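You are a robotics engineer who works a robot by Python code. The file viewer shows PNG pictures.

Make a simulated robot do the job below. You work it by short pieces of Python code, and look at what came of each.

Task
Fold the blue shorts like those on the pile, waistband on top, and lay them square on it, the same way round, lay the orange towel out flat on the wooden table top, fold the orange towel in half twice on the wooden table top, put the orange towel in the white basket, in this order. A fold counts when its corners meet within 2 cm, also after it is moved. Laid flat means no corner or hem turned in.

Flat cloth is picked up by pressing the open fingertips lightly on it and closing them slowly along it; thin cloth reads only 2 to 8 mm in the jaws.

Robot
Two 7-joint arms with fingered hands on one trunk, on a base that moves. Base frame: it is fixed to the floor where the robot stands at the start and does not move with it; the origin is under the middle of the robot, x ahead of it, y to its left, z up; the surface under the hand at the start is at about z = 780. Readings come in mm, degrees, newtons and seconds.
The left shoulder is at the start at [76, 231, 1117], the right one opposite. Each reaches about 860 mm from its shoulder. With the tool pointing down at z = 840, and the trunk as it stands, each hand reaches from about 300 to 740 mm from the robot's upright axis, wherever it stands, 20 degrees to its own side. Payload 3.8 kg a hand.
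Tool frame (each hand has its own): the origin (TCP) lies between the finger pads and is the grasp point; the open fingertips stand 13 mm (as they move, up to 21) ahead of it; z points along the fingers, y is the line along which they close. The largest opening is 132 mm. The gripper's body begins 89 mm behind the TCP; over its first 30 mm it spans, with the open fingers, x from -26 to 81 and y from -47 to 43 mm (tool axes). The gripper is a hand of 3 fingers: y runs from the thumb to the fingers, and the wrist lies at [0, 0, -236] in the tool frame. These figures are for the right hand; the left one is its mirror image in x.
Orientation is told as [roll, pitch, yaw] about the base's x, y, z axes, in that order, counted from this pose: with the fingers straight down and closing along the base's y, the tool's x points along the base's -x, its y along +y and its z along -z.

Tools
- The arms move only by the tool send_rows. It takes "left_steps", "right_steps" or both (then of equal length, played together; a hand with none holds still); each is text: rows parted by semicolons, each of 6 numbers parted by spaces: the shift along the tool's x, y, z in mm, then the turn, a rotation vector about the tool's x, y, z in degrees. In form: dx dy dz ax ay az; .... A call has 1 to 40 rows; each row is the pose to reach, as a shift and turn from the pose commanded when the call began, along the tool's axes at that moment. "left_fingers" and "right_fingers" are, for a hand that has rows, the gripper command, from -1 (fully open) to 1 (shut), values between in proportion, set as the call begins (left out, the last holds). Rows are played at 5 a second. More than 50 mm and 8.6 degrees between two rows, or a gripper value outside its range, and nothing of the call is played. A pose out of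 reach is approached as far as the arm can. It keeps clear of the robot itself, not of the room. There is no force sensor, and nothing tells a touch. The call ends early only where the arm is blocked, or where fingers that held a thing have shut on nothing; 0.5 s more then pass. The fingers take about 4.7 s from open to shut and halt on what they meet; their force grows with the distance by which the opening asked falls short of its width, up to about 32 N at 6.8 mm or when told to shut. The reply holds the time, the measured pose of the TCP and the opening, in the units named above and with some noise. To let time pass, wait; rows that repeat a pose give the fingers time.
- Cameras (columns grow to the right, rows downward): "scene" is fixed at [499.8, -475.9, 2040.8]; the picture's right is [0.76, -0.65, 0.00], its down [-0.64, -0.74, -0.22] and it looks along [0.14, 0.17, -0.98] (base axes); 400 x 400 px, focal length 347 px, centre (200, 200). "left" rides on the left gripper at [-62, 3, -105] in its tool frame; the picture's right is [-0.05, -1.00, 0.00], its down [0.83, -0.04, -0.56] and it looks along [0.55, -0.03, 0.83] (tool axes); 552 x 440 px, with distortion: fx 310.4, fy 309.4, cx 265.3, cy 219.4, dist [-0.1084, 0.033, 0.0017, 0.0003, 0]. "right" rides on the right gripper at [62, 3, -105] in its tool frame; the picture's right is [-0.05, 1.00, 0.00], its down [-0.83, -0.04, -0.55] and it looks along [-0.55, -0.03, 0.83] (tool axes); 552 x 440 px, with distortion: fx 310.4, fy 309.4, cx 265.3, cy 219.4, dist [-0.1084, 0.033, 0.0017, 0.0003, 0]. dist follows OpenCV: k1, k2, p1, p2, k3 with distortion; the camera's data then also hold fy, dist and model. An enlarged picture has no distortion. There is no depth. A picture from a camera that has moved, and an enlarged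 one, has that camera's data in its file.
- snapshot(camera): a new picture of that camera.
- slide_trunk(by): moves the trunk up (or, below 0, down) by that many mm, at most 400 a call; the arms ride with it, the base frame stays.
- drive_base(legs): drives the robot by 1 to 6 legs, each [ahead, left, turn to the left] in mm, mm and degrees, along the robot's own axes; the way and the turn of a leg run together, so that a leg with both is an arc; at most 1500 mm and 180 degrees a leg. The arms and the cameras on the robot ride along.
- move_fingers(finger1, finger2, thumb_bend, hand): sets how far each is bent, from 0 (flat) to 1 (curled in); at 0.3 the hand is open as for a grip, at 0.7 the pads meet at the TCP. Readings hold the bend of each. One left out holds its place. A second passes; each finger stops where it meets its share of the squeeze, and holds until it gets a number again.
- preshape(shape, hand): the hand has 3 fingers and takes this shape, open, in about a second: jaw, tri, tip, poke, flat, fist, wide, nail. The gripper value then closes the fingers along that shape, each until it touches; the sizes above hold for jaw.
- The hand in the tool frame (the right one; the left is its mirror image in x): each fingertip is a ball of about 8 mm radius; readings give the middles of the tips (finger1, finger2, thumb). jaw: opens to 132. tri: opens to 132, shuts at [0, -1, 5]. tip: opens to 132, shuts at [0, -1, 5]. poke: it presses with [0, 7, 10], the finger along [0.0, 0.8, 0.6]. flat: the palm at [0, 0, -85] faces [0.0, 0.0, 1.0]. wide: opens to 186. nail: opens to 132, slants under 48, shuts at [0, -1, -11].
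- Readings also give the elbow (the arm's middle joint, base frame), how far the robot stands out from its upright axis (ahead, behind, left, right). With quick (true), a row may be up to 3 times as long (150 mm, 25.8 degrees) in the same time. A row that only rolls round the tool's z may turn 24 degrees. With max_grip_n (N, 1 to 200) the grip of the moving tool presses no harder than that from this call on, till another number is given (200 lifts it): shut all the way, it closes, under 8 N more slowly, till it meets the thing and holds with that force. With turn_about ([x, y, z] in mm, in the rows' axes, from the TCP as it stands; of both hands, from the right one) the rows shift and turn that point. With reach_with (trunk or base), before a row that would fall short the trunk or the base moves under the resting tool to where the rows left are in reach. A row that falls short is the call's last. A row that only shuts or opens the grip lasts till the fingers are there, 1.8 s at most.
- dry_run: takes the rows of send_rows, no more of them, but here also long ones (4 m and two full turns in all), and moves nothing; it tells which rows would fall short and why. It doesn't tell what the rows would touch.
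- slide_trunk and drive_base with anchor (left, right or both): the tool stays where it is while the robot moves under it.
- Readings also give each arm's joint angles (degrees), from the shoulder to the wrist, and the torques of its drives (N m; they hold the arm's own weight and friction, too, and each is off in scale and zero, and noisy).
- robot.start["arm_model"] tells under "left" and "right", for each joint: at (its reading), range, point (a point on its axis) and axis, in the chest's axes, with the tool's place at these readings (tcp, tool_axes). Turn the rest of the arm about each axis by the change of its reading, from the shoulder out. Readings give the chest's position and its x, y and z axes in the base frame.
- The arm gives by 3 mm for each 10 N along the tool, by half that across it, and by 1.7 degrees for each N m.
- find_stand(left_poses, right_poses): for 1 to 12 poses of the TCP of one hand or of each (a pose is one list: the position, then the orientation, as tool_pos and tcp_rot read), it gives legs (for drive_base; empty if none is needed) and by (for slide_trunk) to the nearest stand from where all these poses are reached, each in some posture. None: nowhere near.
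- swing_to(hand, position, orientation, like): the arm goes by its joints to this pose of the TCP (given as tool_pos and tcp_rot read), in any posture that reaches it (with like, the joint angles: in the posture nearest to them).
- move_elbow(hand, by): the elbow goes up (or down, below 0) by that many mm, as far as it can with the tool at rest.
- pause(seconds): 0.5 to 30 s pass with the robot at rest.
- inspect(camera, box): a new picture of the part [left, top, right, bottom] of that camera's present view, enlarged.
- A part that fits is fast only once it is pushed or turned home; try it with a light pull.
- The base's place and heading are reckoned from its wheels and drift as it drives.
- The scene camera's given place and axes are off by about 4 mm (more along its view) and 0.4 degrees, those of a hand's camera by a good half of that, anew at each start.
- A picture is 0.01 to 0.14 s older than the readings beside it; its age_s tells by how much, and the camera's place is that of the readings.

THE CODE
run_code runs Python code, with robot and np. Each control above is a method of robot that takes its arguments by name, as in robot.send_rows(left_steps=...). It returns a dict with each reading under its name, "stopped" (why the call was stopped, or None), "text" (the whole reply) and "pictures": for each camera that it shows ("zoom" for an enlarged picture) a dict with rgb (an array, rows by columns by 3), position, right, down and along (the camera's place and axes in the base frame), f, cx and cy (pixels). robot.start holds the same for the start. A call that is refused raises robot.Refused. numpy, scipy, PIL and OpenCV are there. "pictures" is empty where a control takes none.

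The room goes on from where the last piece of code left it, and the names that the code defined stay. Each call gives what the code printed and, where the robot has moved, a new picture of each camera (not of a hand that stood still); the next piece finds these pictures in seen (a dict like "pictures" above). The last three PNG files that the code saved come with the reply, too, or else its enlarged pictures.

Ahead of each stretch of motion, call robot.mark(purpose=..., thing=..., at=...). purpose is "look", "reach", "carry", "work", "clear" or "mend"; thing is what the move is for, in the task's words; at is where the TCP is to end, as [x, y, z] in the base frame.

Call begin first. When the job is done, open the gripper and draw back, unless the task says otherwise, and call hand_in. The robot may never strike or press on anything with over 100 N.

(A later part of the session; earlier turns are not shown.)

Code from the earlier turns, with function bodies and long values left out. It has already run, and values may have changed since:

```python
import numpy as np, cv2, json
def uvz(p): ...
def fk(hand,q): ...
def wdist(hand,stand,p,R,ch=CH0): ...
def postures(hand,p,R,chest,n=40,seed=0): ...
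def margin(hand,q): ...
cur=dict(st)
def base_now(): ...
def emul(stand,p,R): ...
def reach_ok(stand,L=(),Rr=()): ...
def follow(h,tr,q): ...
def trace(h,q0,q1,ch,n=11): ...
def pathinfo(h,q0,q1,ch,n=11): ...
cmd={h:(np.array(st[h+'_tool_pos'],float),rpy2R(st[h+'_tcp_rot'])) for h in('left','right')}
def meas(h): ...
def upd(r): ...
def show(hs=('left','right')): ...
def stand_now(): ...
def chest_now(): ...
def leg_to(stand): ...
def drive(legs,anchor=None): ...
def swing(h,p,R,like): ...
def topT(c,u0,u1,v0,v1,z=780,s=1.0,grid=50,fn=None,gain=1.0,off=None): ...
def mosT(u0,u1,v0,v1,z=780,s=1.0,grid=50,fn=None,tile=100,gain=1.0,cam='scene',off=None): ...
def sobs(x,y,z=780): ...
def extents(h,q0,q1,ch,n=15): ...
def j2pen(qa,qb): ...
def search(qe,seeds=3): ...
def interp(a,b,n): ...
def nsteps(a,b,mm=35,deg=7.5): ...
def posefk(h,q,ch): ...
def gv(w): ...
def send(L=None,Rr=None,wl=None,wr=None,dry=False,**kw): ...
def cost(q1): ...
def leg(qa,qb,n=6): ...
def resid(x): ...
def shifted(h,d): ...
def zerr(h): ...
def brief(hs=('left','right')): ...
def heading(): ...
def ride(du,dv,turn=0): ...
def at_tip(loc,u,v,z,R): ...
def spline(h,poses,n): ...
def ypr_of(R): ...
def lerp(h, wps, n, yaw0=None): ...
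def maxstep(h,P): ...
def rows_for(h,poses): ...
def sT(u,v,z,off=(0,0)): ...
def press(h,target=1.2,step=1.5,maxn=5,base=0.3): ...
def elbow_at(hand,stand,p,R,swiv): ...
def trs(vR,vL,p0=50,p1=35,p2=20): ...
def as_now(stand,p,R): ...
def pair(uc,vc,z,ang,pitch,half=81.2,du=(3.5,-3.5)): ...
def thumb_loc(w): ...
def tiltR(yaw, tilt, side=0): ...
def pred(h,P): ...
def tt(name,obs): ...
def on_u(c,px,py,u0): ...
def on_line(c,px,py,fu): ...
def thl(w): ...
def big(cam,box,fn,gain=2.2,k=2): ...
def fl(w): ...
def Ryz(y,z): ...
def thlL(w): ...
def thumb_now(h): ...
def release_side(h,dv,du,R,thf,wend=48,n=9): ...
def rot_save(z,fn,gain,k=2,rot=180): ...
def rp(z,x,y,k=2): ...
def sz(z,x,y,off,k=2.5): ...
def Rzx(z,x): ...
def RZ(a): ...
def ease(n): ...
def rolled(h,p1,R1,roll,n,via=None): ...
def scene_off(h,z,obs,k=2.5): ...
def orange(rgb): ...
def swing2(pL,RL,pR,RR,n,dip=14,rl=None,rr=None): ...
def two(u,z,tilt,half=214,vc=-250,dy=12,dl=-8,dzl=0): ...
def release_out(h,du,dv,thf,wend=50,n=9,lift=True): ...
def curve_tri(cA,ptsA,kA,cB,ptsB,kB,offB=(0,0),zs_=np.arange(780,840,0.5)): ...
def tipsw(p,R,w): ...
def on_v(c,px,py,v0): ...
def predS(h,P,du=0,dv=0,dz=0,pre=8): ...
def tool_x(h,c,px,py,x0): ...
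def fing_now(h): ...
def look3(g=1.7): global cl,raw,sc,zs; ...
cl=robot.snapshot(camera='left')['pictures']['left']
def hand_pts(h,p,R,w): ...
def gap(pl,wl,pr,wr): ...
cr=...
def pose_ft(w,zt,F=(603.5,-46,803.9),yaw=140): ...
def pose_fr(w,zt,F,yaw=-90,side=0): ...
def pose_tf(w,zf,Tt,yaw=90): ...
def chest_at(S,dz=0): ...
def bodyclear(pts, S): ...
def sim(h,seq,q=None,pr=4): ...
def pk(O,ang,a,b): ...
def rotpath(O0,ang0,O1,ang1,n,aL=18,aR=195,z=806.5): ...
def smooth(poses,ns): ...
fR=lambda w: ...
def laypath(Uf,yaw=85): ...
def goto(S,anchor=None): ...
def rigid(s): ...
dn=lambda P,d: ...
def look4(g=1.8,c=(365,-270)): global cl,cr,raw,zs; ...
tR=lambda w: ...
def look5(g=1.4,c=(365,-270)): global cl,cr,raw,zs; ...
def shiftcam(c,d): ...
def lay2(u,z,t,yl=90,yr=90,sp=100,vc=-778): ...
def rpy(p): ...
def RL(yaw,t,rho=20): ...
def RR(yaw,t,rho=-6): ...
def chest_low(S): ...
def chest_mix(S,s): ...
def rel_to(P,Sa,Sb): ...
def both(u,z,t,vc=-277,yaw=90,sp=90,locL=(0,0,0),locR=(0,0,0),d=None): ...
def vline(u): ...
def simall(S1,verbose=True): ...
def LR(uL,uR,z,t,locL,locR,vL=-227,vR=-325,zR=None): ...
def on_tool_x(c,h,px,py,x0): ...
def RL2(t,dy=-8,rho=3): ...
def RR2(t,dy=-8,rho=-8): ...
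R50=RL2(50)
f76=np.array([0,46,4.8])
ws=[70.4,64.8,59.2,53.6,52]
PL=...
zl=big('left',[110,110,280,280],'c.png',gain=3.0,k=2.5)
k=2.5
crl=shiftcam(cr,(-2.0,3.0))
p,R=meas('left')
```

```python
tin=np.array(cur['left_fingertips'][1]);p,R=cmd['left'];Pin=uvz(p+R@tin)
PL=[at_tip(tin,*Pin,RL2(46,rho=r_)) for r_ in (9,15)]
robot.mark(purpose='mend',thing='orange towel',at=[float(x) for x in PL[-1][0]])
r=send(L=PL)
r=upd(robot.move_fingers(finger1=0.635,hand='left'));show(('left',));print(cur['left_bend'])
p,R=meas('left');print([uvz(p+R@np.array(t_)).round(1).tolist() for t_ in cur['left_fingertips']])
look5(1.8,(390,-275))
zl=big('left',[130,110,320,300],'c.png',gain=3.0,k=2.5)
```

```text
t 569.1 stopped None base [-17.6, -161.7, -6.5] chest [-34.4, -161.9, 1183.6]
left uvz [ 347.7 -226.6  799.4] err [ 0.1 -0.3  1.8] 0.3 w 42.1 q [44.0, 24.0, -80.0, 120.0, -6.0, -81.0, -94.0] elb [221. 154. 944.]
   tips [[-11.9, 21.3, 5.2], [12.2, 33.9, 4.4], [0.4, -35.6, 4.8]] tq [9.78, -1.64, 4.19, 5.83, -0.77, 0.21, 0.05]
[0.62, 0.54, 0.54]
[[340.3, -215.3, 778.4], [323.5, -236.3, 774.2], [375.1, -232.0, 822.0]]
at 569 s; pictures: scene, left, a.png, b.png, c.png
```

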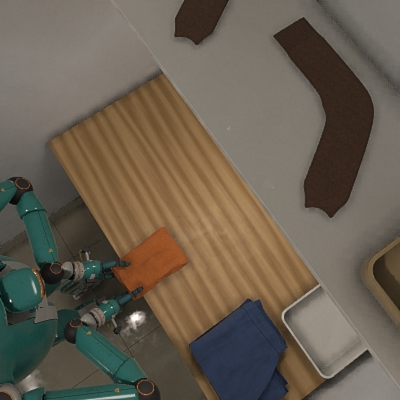

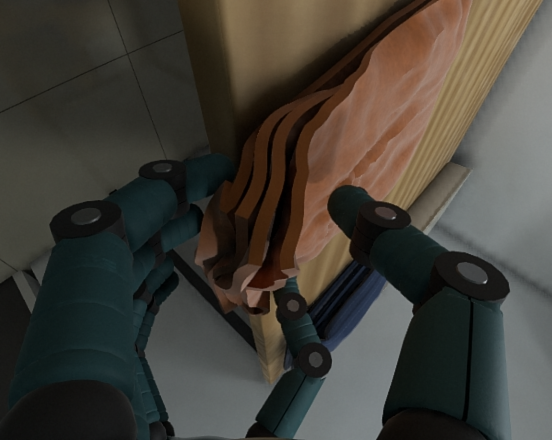

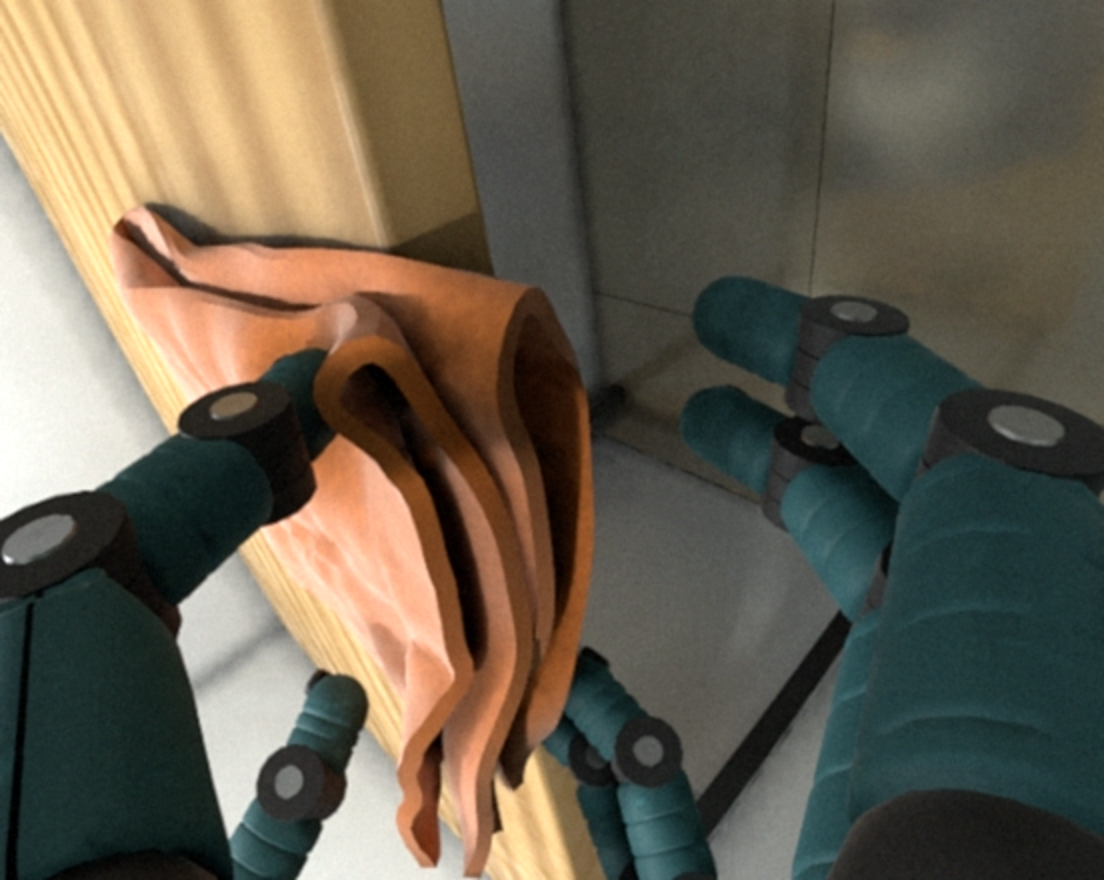

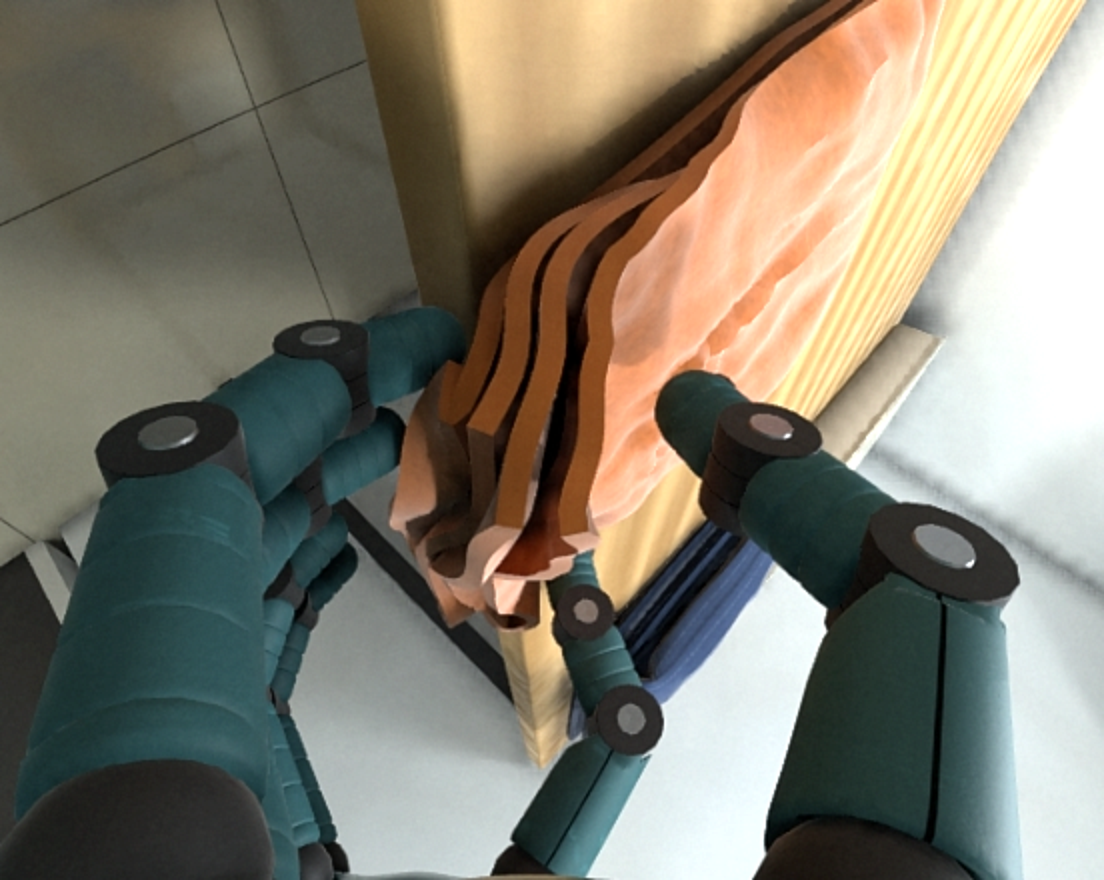

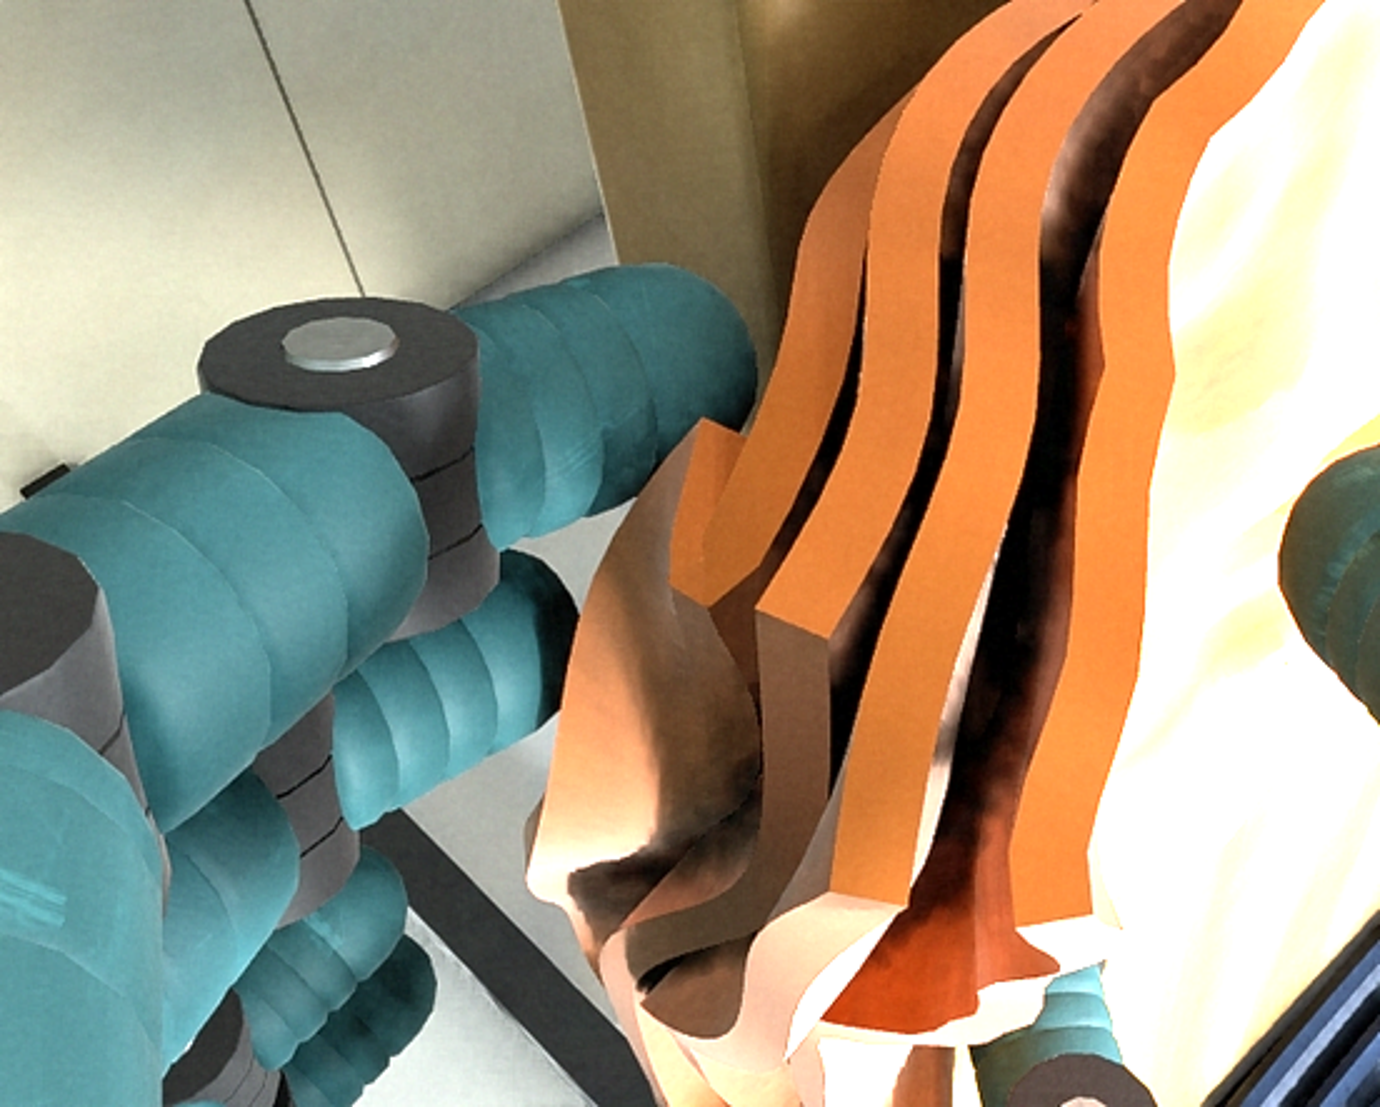

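```python
robot.mark(purpose='mend',thing='orange towel',at=[float(x) for x in cmd['left'][0]])
r=upd(robot.move_fingers(finger1=0.53,hand='left'));show(('left',));print(cur['left_bend'])
p,R=meas('left');print([uvz(p+R@np.array(t_)).round(1).tolist() for t_ in cur['left_fingertips']])
look5(1.8,(390,-275))
zl=big('left',[130,110,320,300],'c.png',gain=3.0,k=2.5)
```

```text
t 570.5 stopped None base [-17.6, -161.7, -6.5] chest [-34.2, -161.9, 1183.6]
left uvz [ 347.8 -226.6  799.3] err [ 0.2 -0.3  1.7] 0.3 w 56.6 q [44.0, 24.0, -80.0, 120.0, -6.0, -81.0, -94.0] elb [221. 154. 944.]
   tips [[-12.6, 35.8, 5.3], [12.2, 33.9, 4.4], [0.4, -35.6, 4.8]] tq [9.53, -1.34, 4.56, 5.56, -0.76, 0.19, -0.03]
[0.53, 0.54, 0.54]
[[330.7, -213.3, 767.7], [323.6, -236.3, 774.1], [375.2, -232.0, 821.9]]
at 570 s; pictures: scene, left, a.png, b.png, c.png
```

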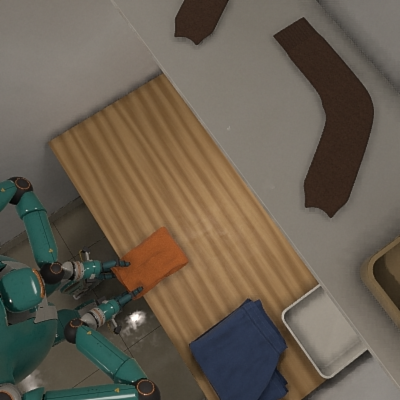

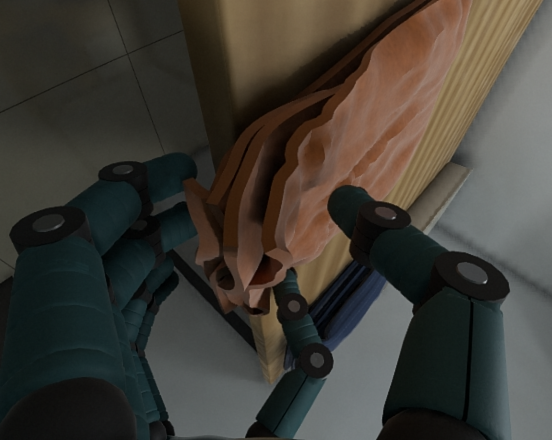

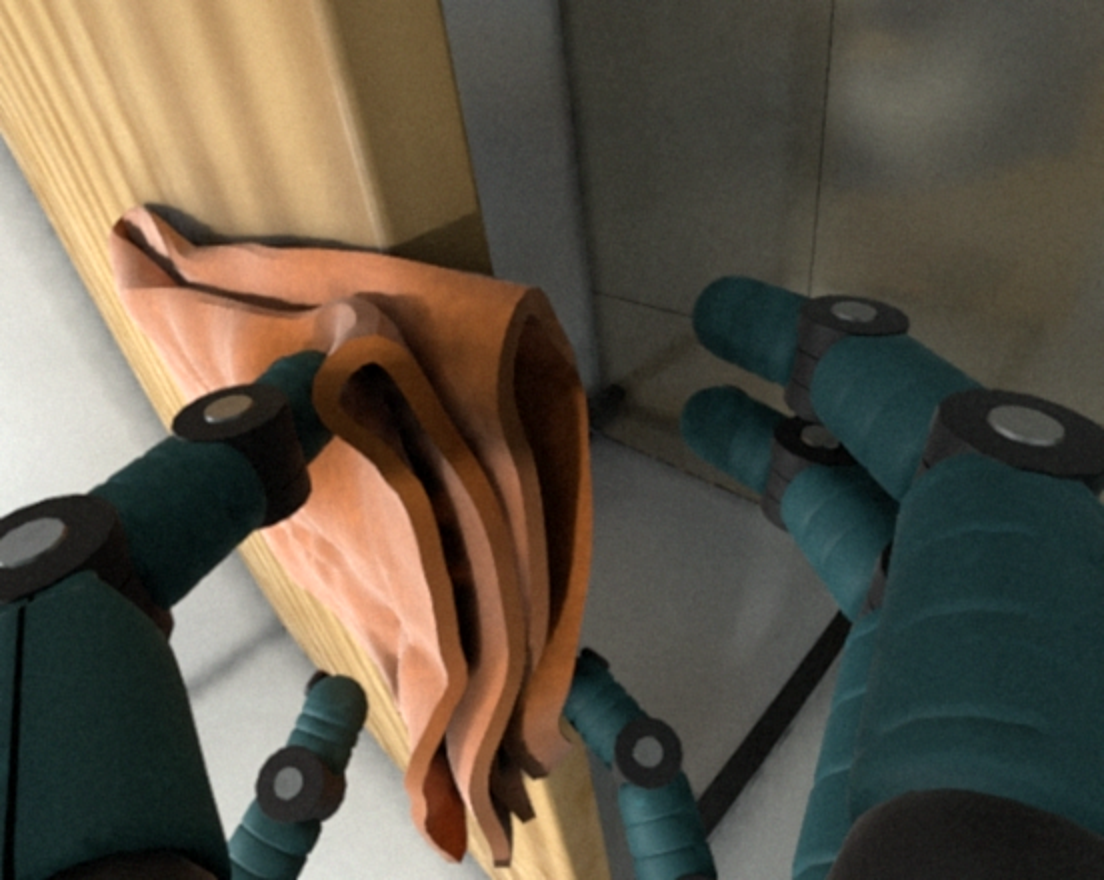

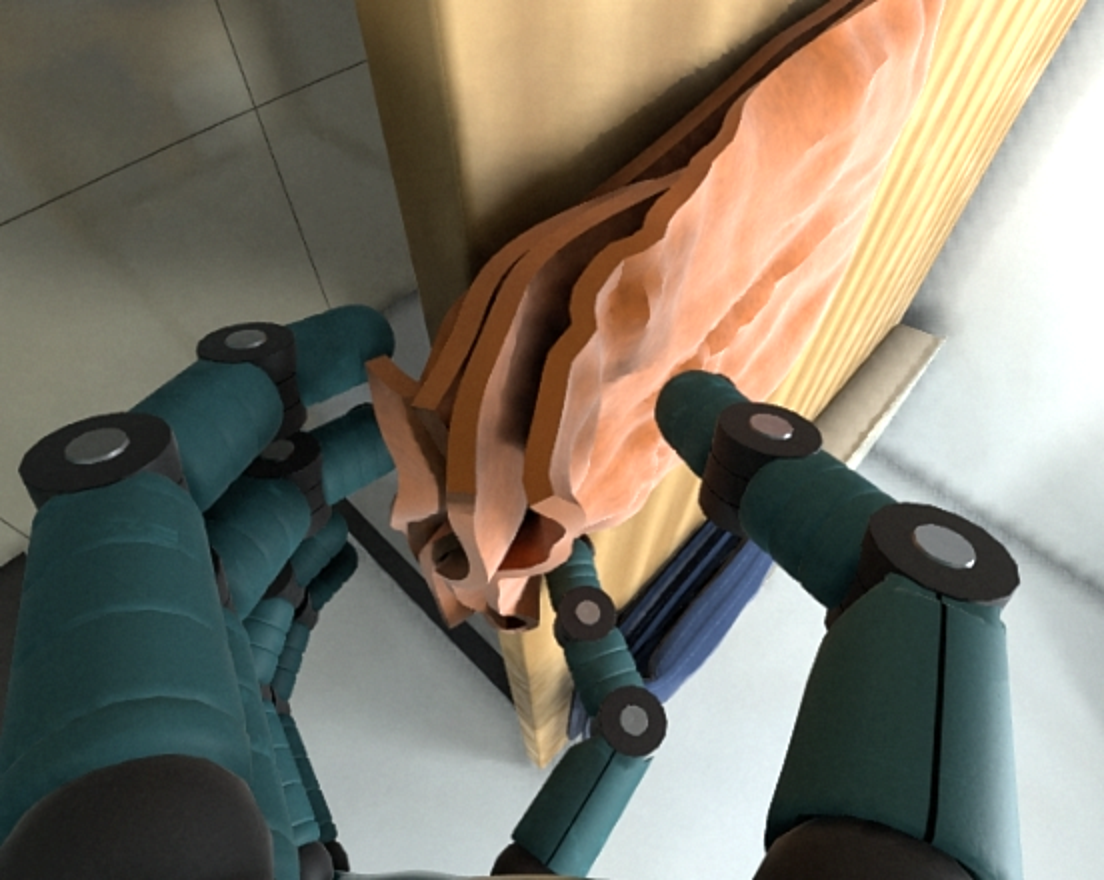

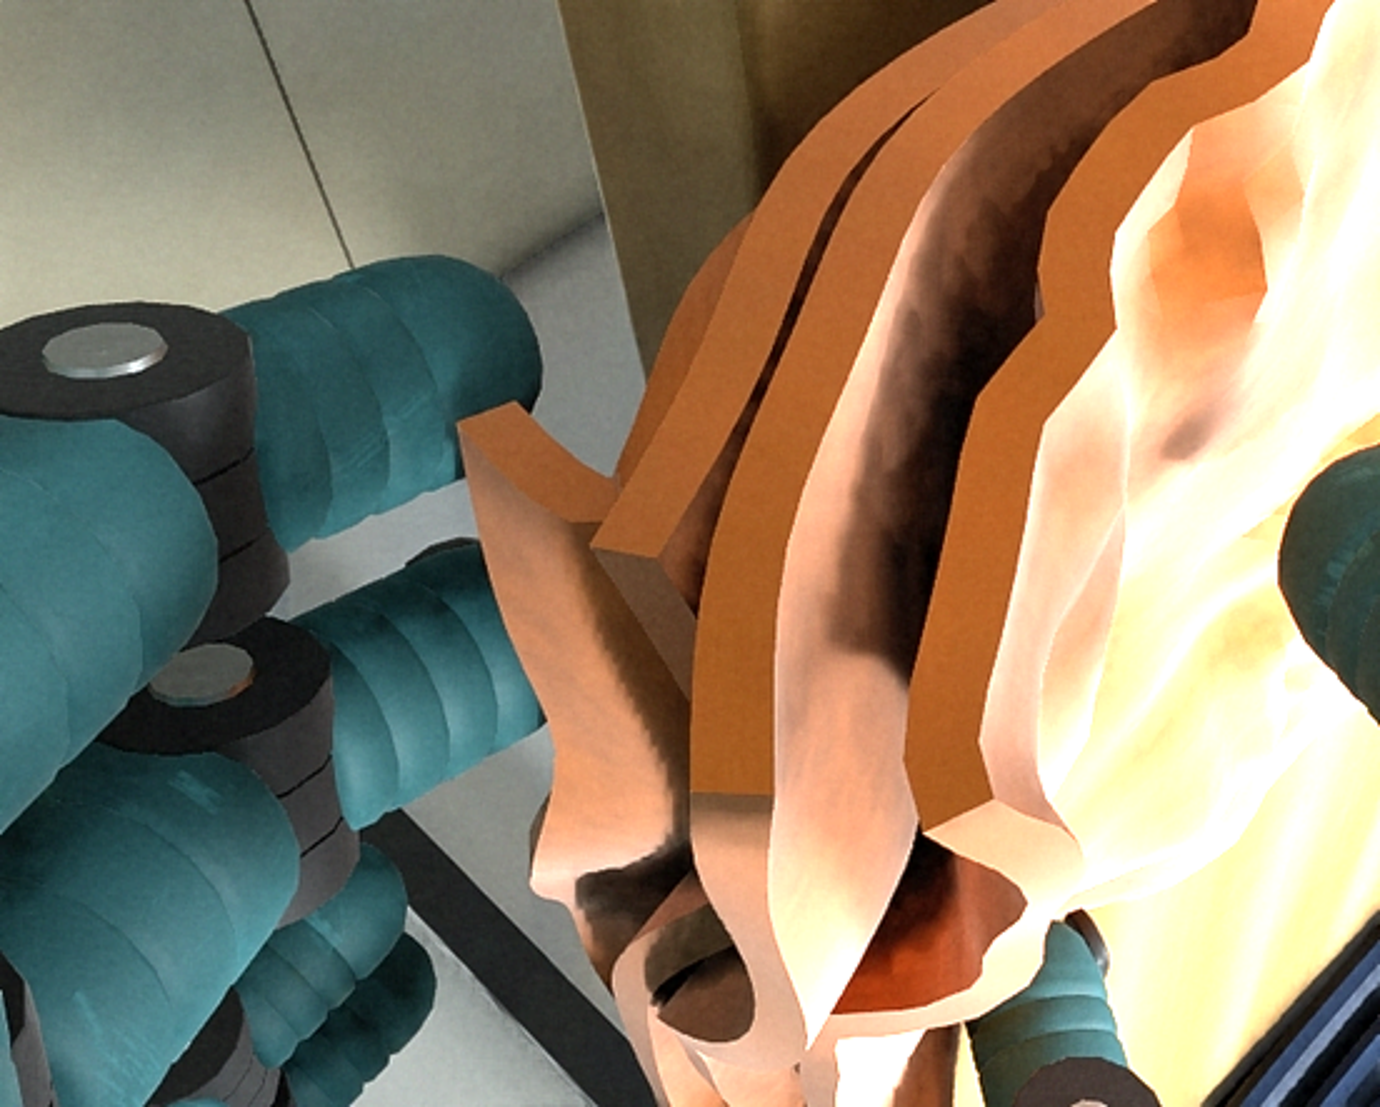

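```python
zr=big('right',[190,300,340,440],'a.png',gain=2.8,k=2.5)
crl=shiftcam(cr,(-2.0,3.0))
for v in (-203,-207,-211): print(v,'corner',on_v(zl,487/k,412/k,v),'crease',on_v(zl,600/k,505/k,v))
for (x,y),vs in [((478,520),(-212,-216,-220)),((520,650),(-224,-230,-236)),((550,730),(-236,-242,-250))]:
    print((x,y),[on_v(zl,x/k,y/k,v) for v in vs])
print(uvz(cl['position']).round(),uvz(crl['position']).round())
```

```text
-203 corner [325.0, -203.0, 788.0] crease [325.0, -203.0, 798.0]
-207 corner [326.0, -207.0, 784.0] crease [326.0, -207.0, 795.0]
-211 corner [328.0, -211.0, 780.0] crease [328.0, -211.0, 791.0]
(478, 520) [[323.0, -212.0, 786.0], [324.0, -216.0, 782.0], [325.0, -220.0, 779.0]]
(520, 650) [[322.0, -224.0, 787.0], [323.0, -230.0, 782.0], [325.0, -236.0, 778.0]]
(550, 730) [[322.0, -236.0, 785.0], [324.0, -242.0, 781.0], [326.0, -250.0, 775.0]]
[ 296. -132.  855.] [ 253. -384.  838.]
at 570 s; pictures: a.png
```

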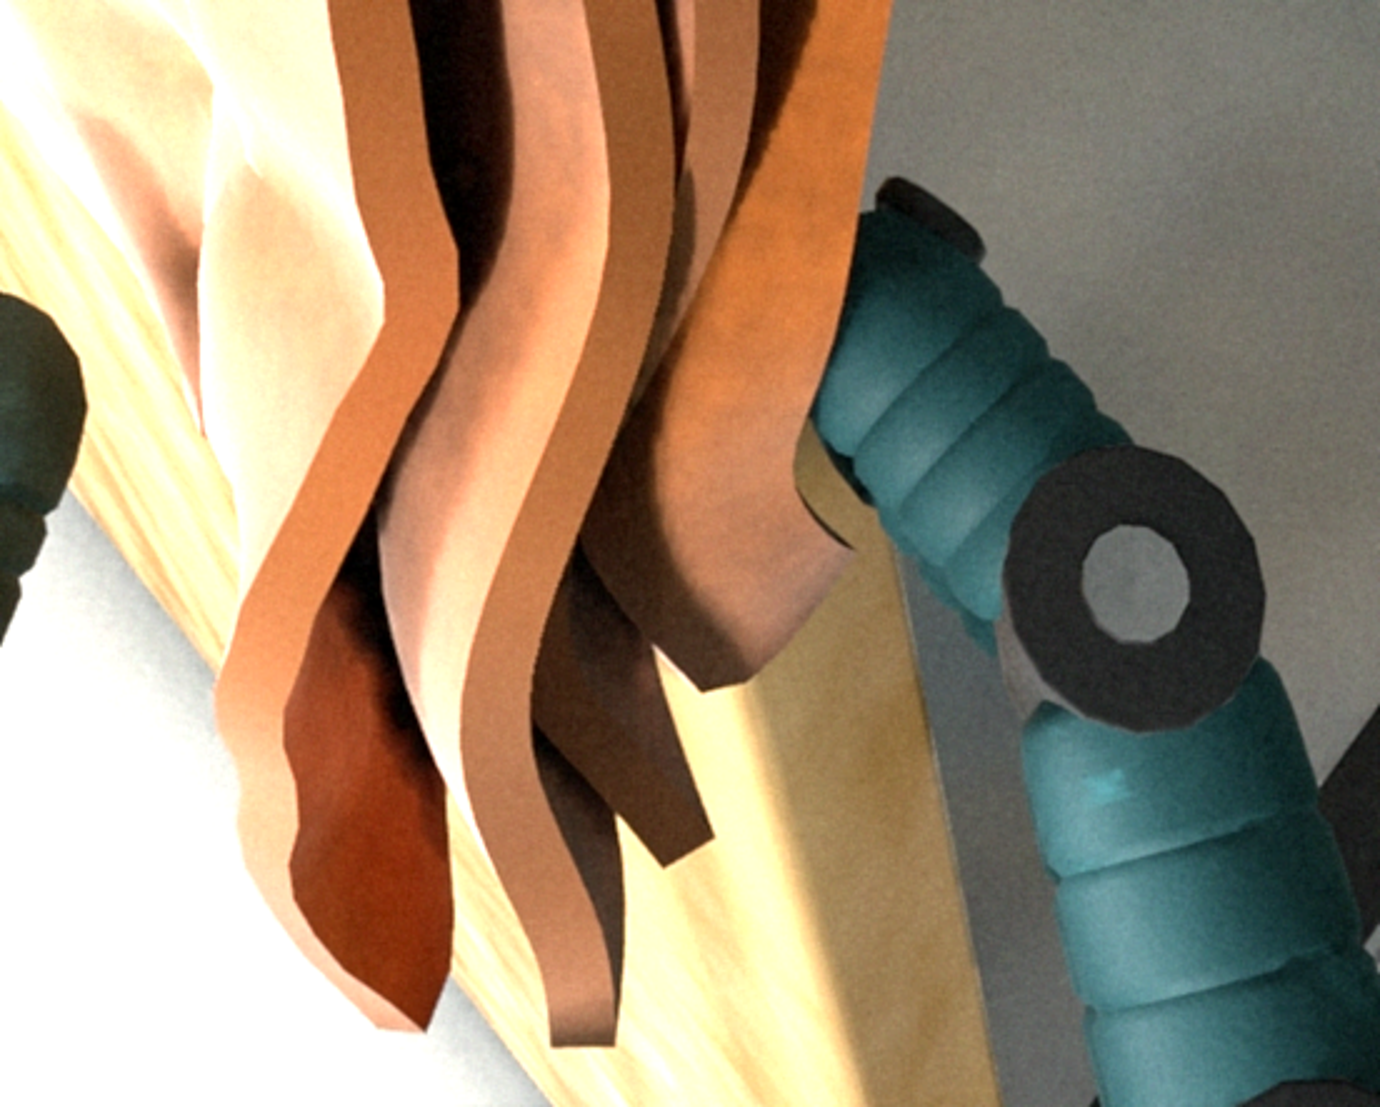

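```python
tin=np.array(cur['left_fingertips'][1]);p,R=cmd['left'];Pin=uvz(p+R@tin)
PL=[at_tip(tin,Pin[0],Pin[1]-d,Pin[2],RL2(46,rho=r_)) for r_,d in ((22.5,1.5),(30,3))]
pe,Re=PL[-1]
for y in (35.8,28,25.5,23):
    tp=uvz(pe+Re@np.array([-12,y,5.2]))+[0.3,0,1.7];jt=uvz(pe+Re@np.array([-12,y+14,-16]))+[0.3,0,1.7];print(y,tp.round(1),jt.round(1))
robot.mark(purpose='mend',thing='orange towel',at=[float(x) for x in PL[-1][0]])
r=send(L=PL)
r=upd(robot.move_fingers(finger1=0.605,hand='left'));show(('left',));print(cur['left_bend'])
p,R=meas('left');print([uvz(p+R@np.array(t_)).round(1).tolist() for t_ in cur['left_fingertips']])
look5(1.8,(390,-275))
zl=big('left',[130,110,320,300],'c.png',gain=3.0,k=2.5)
```

```text
35.8 [ 334.3 -219.6  763.9] [ 313.  -206.   766.6]
28 [ 339.6 -220.4  769.5] [ 318.4 -206.7  772.2]
25.5 [ 341.3 -220.6  771.3] [ 320.1 -206.9  774. ]
23 [ 343.1 -220.9  773.1] [ 321.8 -207.2  775.8]
t 572.2 stopped None base [-17.6, -161.7, -6.5] chest [-34.2, -161.9, 1183.6]
left uvz [ 350.5 -230.5  797.1] err [ 0.5 -0.7  1.9] 0.2 w 46.1 q [44.0, 34.0, -80.0, 120.0, -3.0, -56.0, -94.0] elb [218. 205. 964.]
   tips [[-12.4, 25.6, 5.1], [12.2, 33.9, 4.4], [0.4, -35.6, 4.8]] tq [10.03, 0.14, 4.6, 5.38, -0.65, 0.4, 0.03]
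[0.6, 0.54, 0.54]
[[341.7, -221.0, 771.3], [323.9, -239.7, 774.2], [377.4, -237.0, 820.0]]
at 572 s; pictures: scene, left, a.png, b.png, c.png
```

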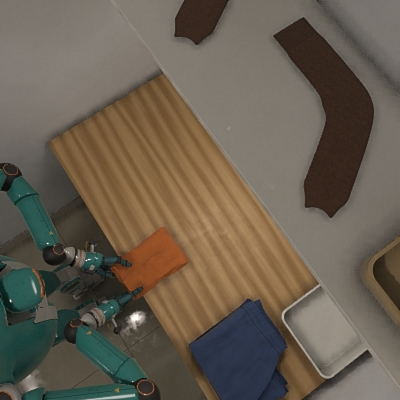

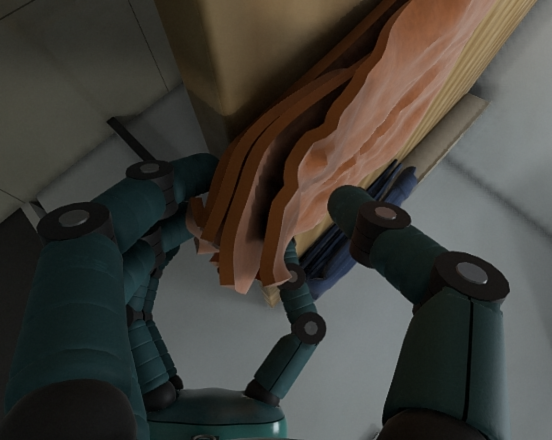

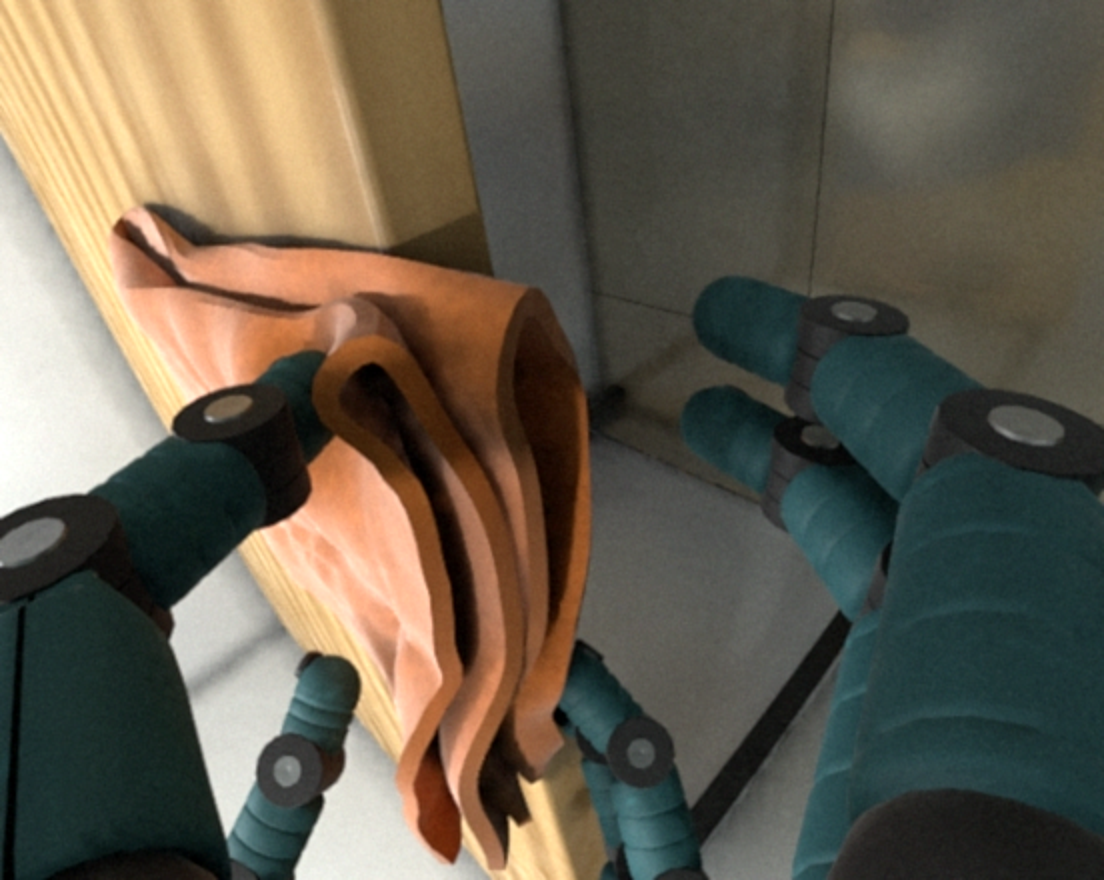

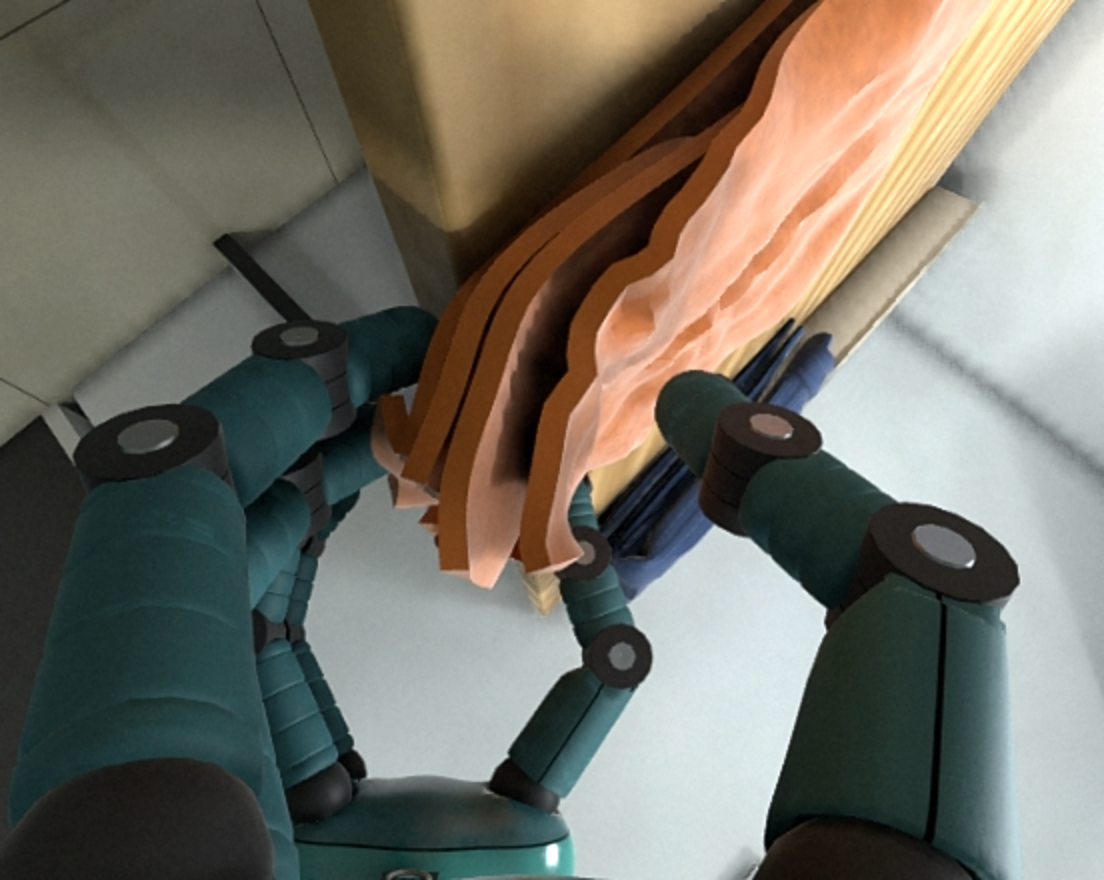

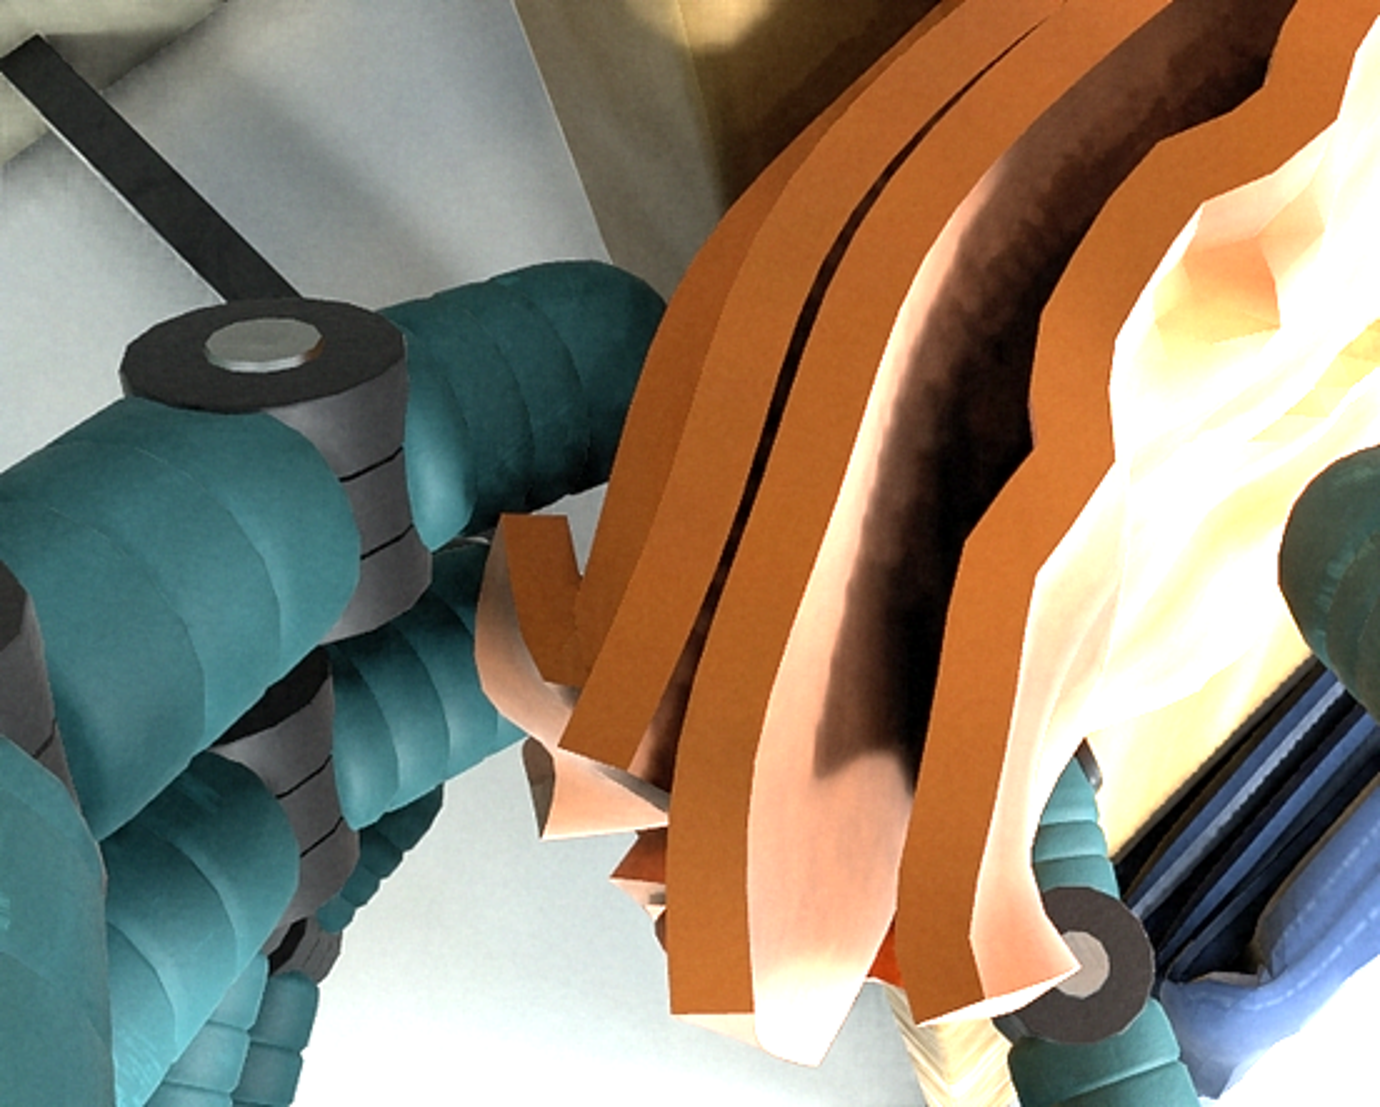

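```python
for v in (-205,-209): print(v,'corner',on_v(zl,535/k,515/k,v),'crease',on_v(zl,585/k,660/k,v))
piv=np.array([-12.4,33,-7]);p,R=cmd['left'];Pp=uvz(p+R@piv);print('pivot',Pp.round(1))
PL=[at_tip(piv,Pp[0]-du,Pp[1],Pp[2]+1,RL2(46,rho=r_)) for r_,du in ((22,0.5),(14,1.5),(6,3))]
pe,Re=PL[-1]
print([uvz(pe+Re@np.array(x)).round(1).tolist() for x in [(-12.4,25.6,5.1),(12.2,33.9,4.4),(12.2,25.6,5)]])
robot.mark(purpose='mend',thing='orange towel',at=[float(x) for x in PL[-1][0]])
r=send(L=PL);show(('left',))
p,R=meas('left');print([uvz(p+R@np.array(t_)).round(1).tolist() for t_ in cur['left_fingertips']])
look5(1.8,(390,-275))
zl=big('left',[130,110,320,300],'c.png',gain=3.0,k=2.5)
```

```text
-205 corner [330.0, -205.0, 789.0] crease [326.0, -205.0, 797.0]
-209 corner [330.0, -209.0, 787.0] crease [326.0, -209.0, 795.0]
pivot [ 329.4 -212.5  771.4]
[[339.9, -215.7, 769.4], [328.5, -238.7, 765.7], [334.6, -239.6, 771.2]]
t 573.3 stopped None base [-17.6, -161.8, -6.5] chest [-34.3, -162.0, 1183.6]
left uvz [ 351.8 -229.2  794.1] err [ 0.5 -0.1  1.9] 0.1 w 45.7 q [45.0, 17.0, -80.0, 115.0, -6.0, -92.0, -94.0] elb [222. 115. 937.]
   tips [[-12.4, 25.6, 5.1], [12.2, 33.9, 4.4], [0.4, -35.6, 4.8]] tq [9.21, -1.99, 4.05, 5.49, -0.84, 0.09, 0.14]
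[[340.3, -215.7, 771.3], [328.9, -238.8, 767.6], [379.6, -234.0, 816.4]]
at 573 s; pictures: scene, left, a.png, b.png, c.png
```

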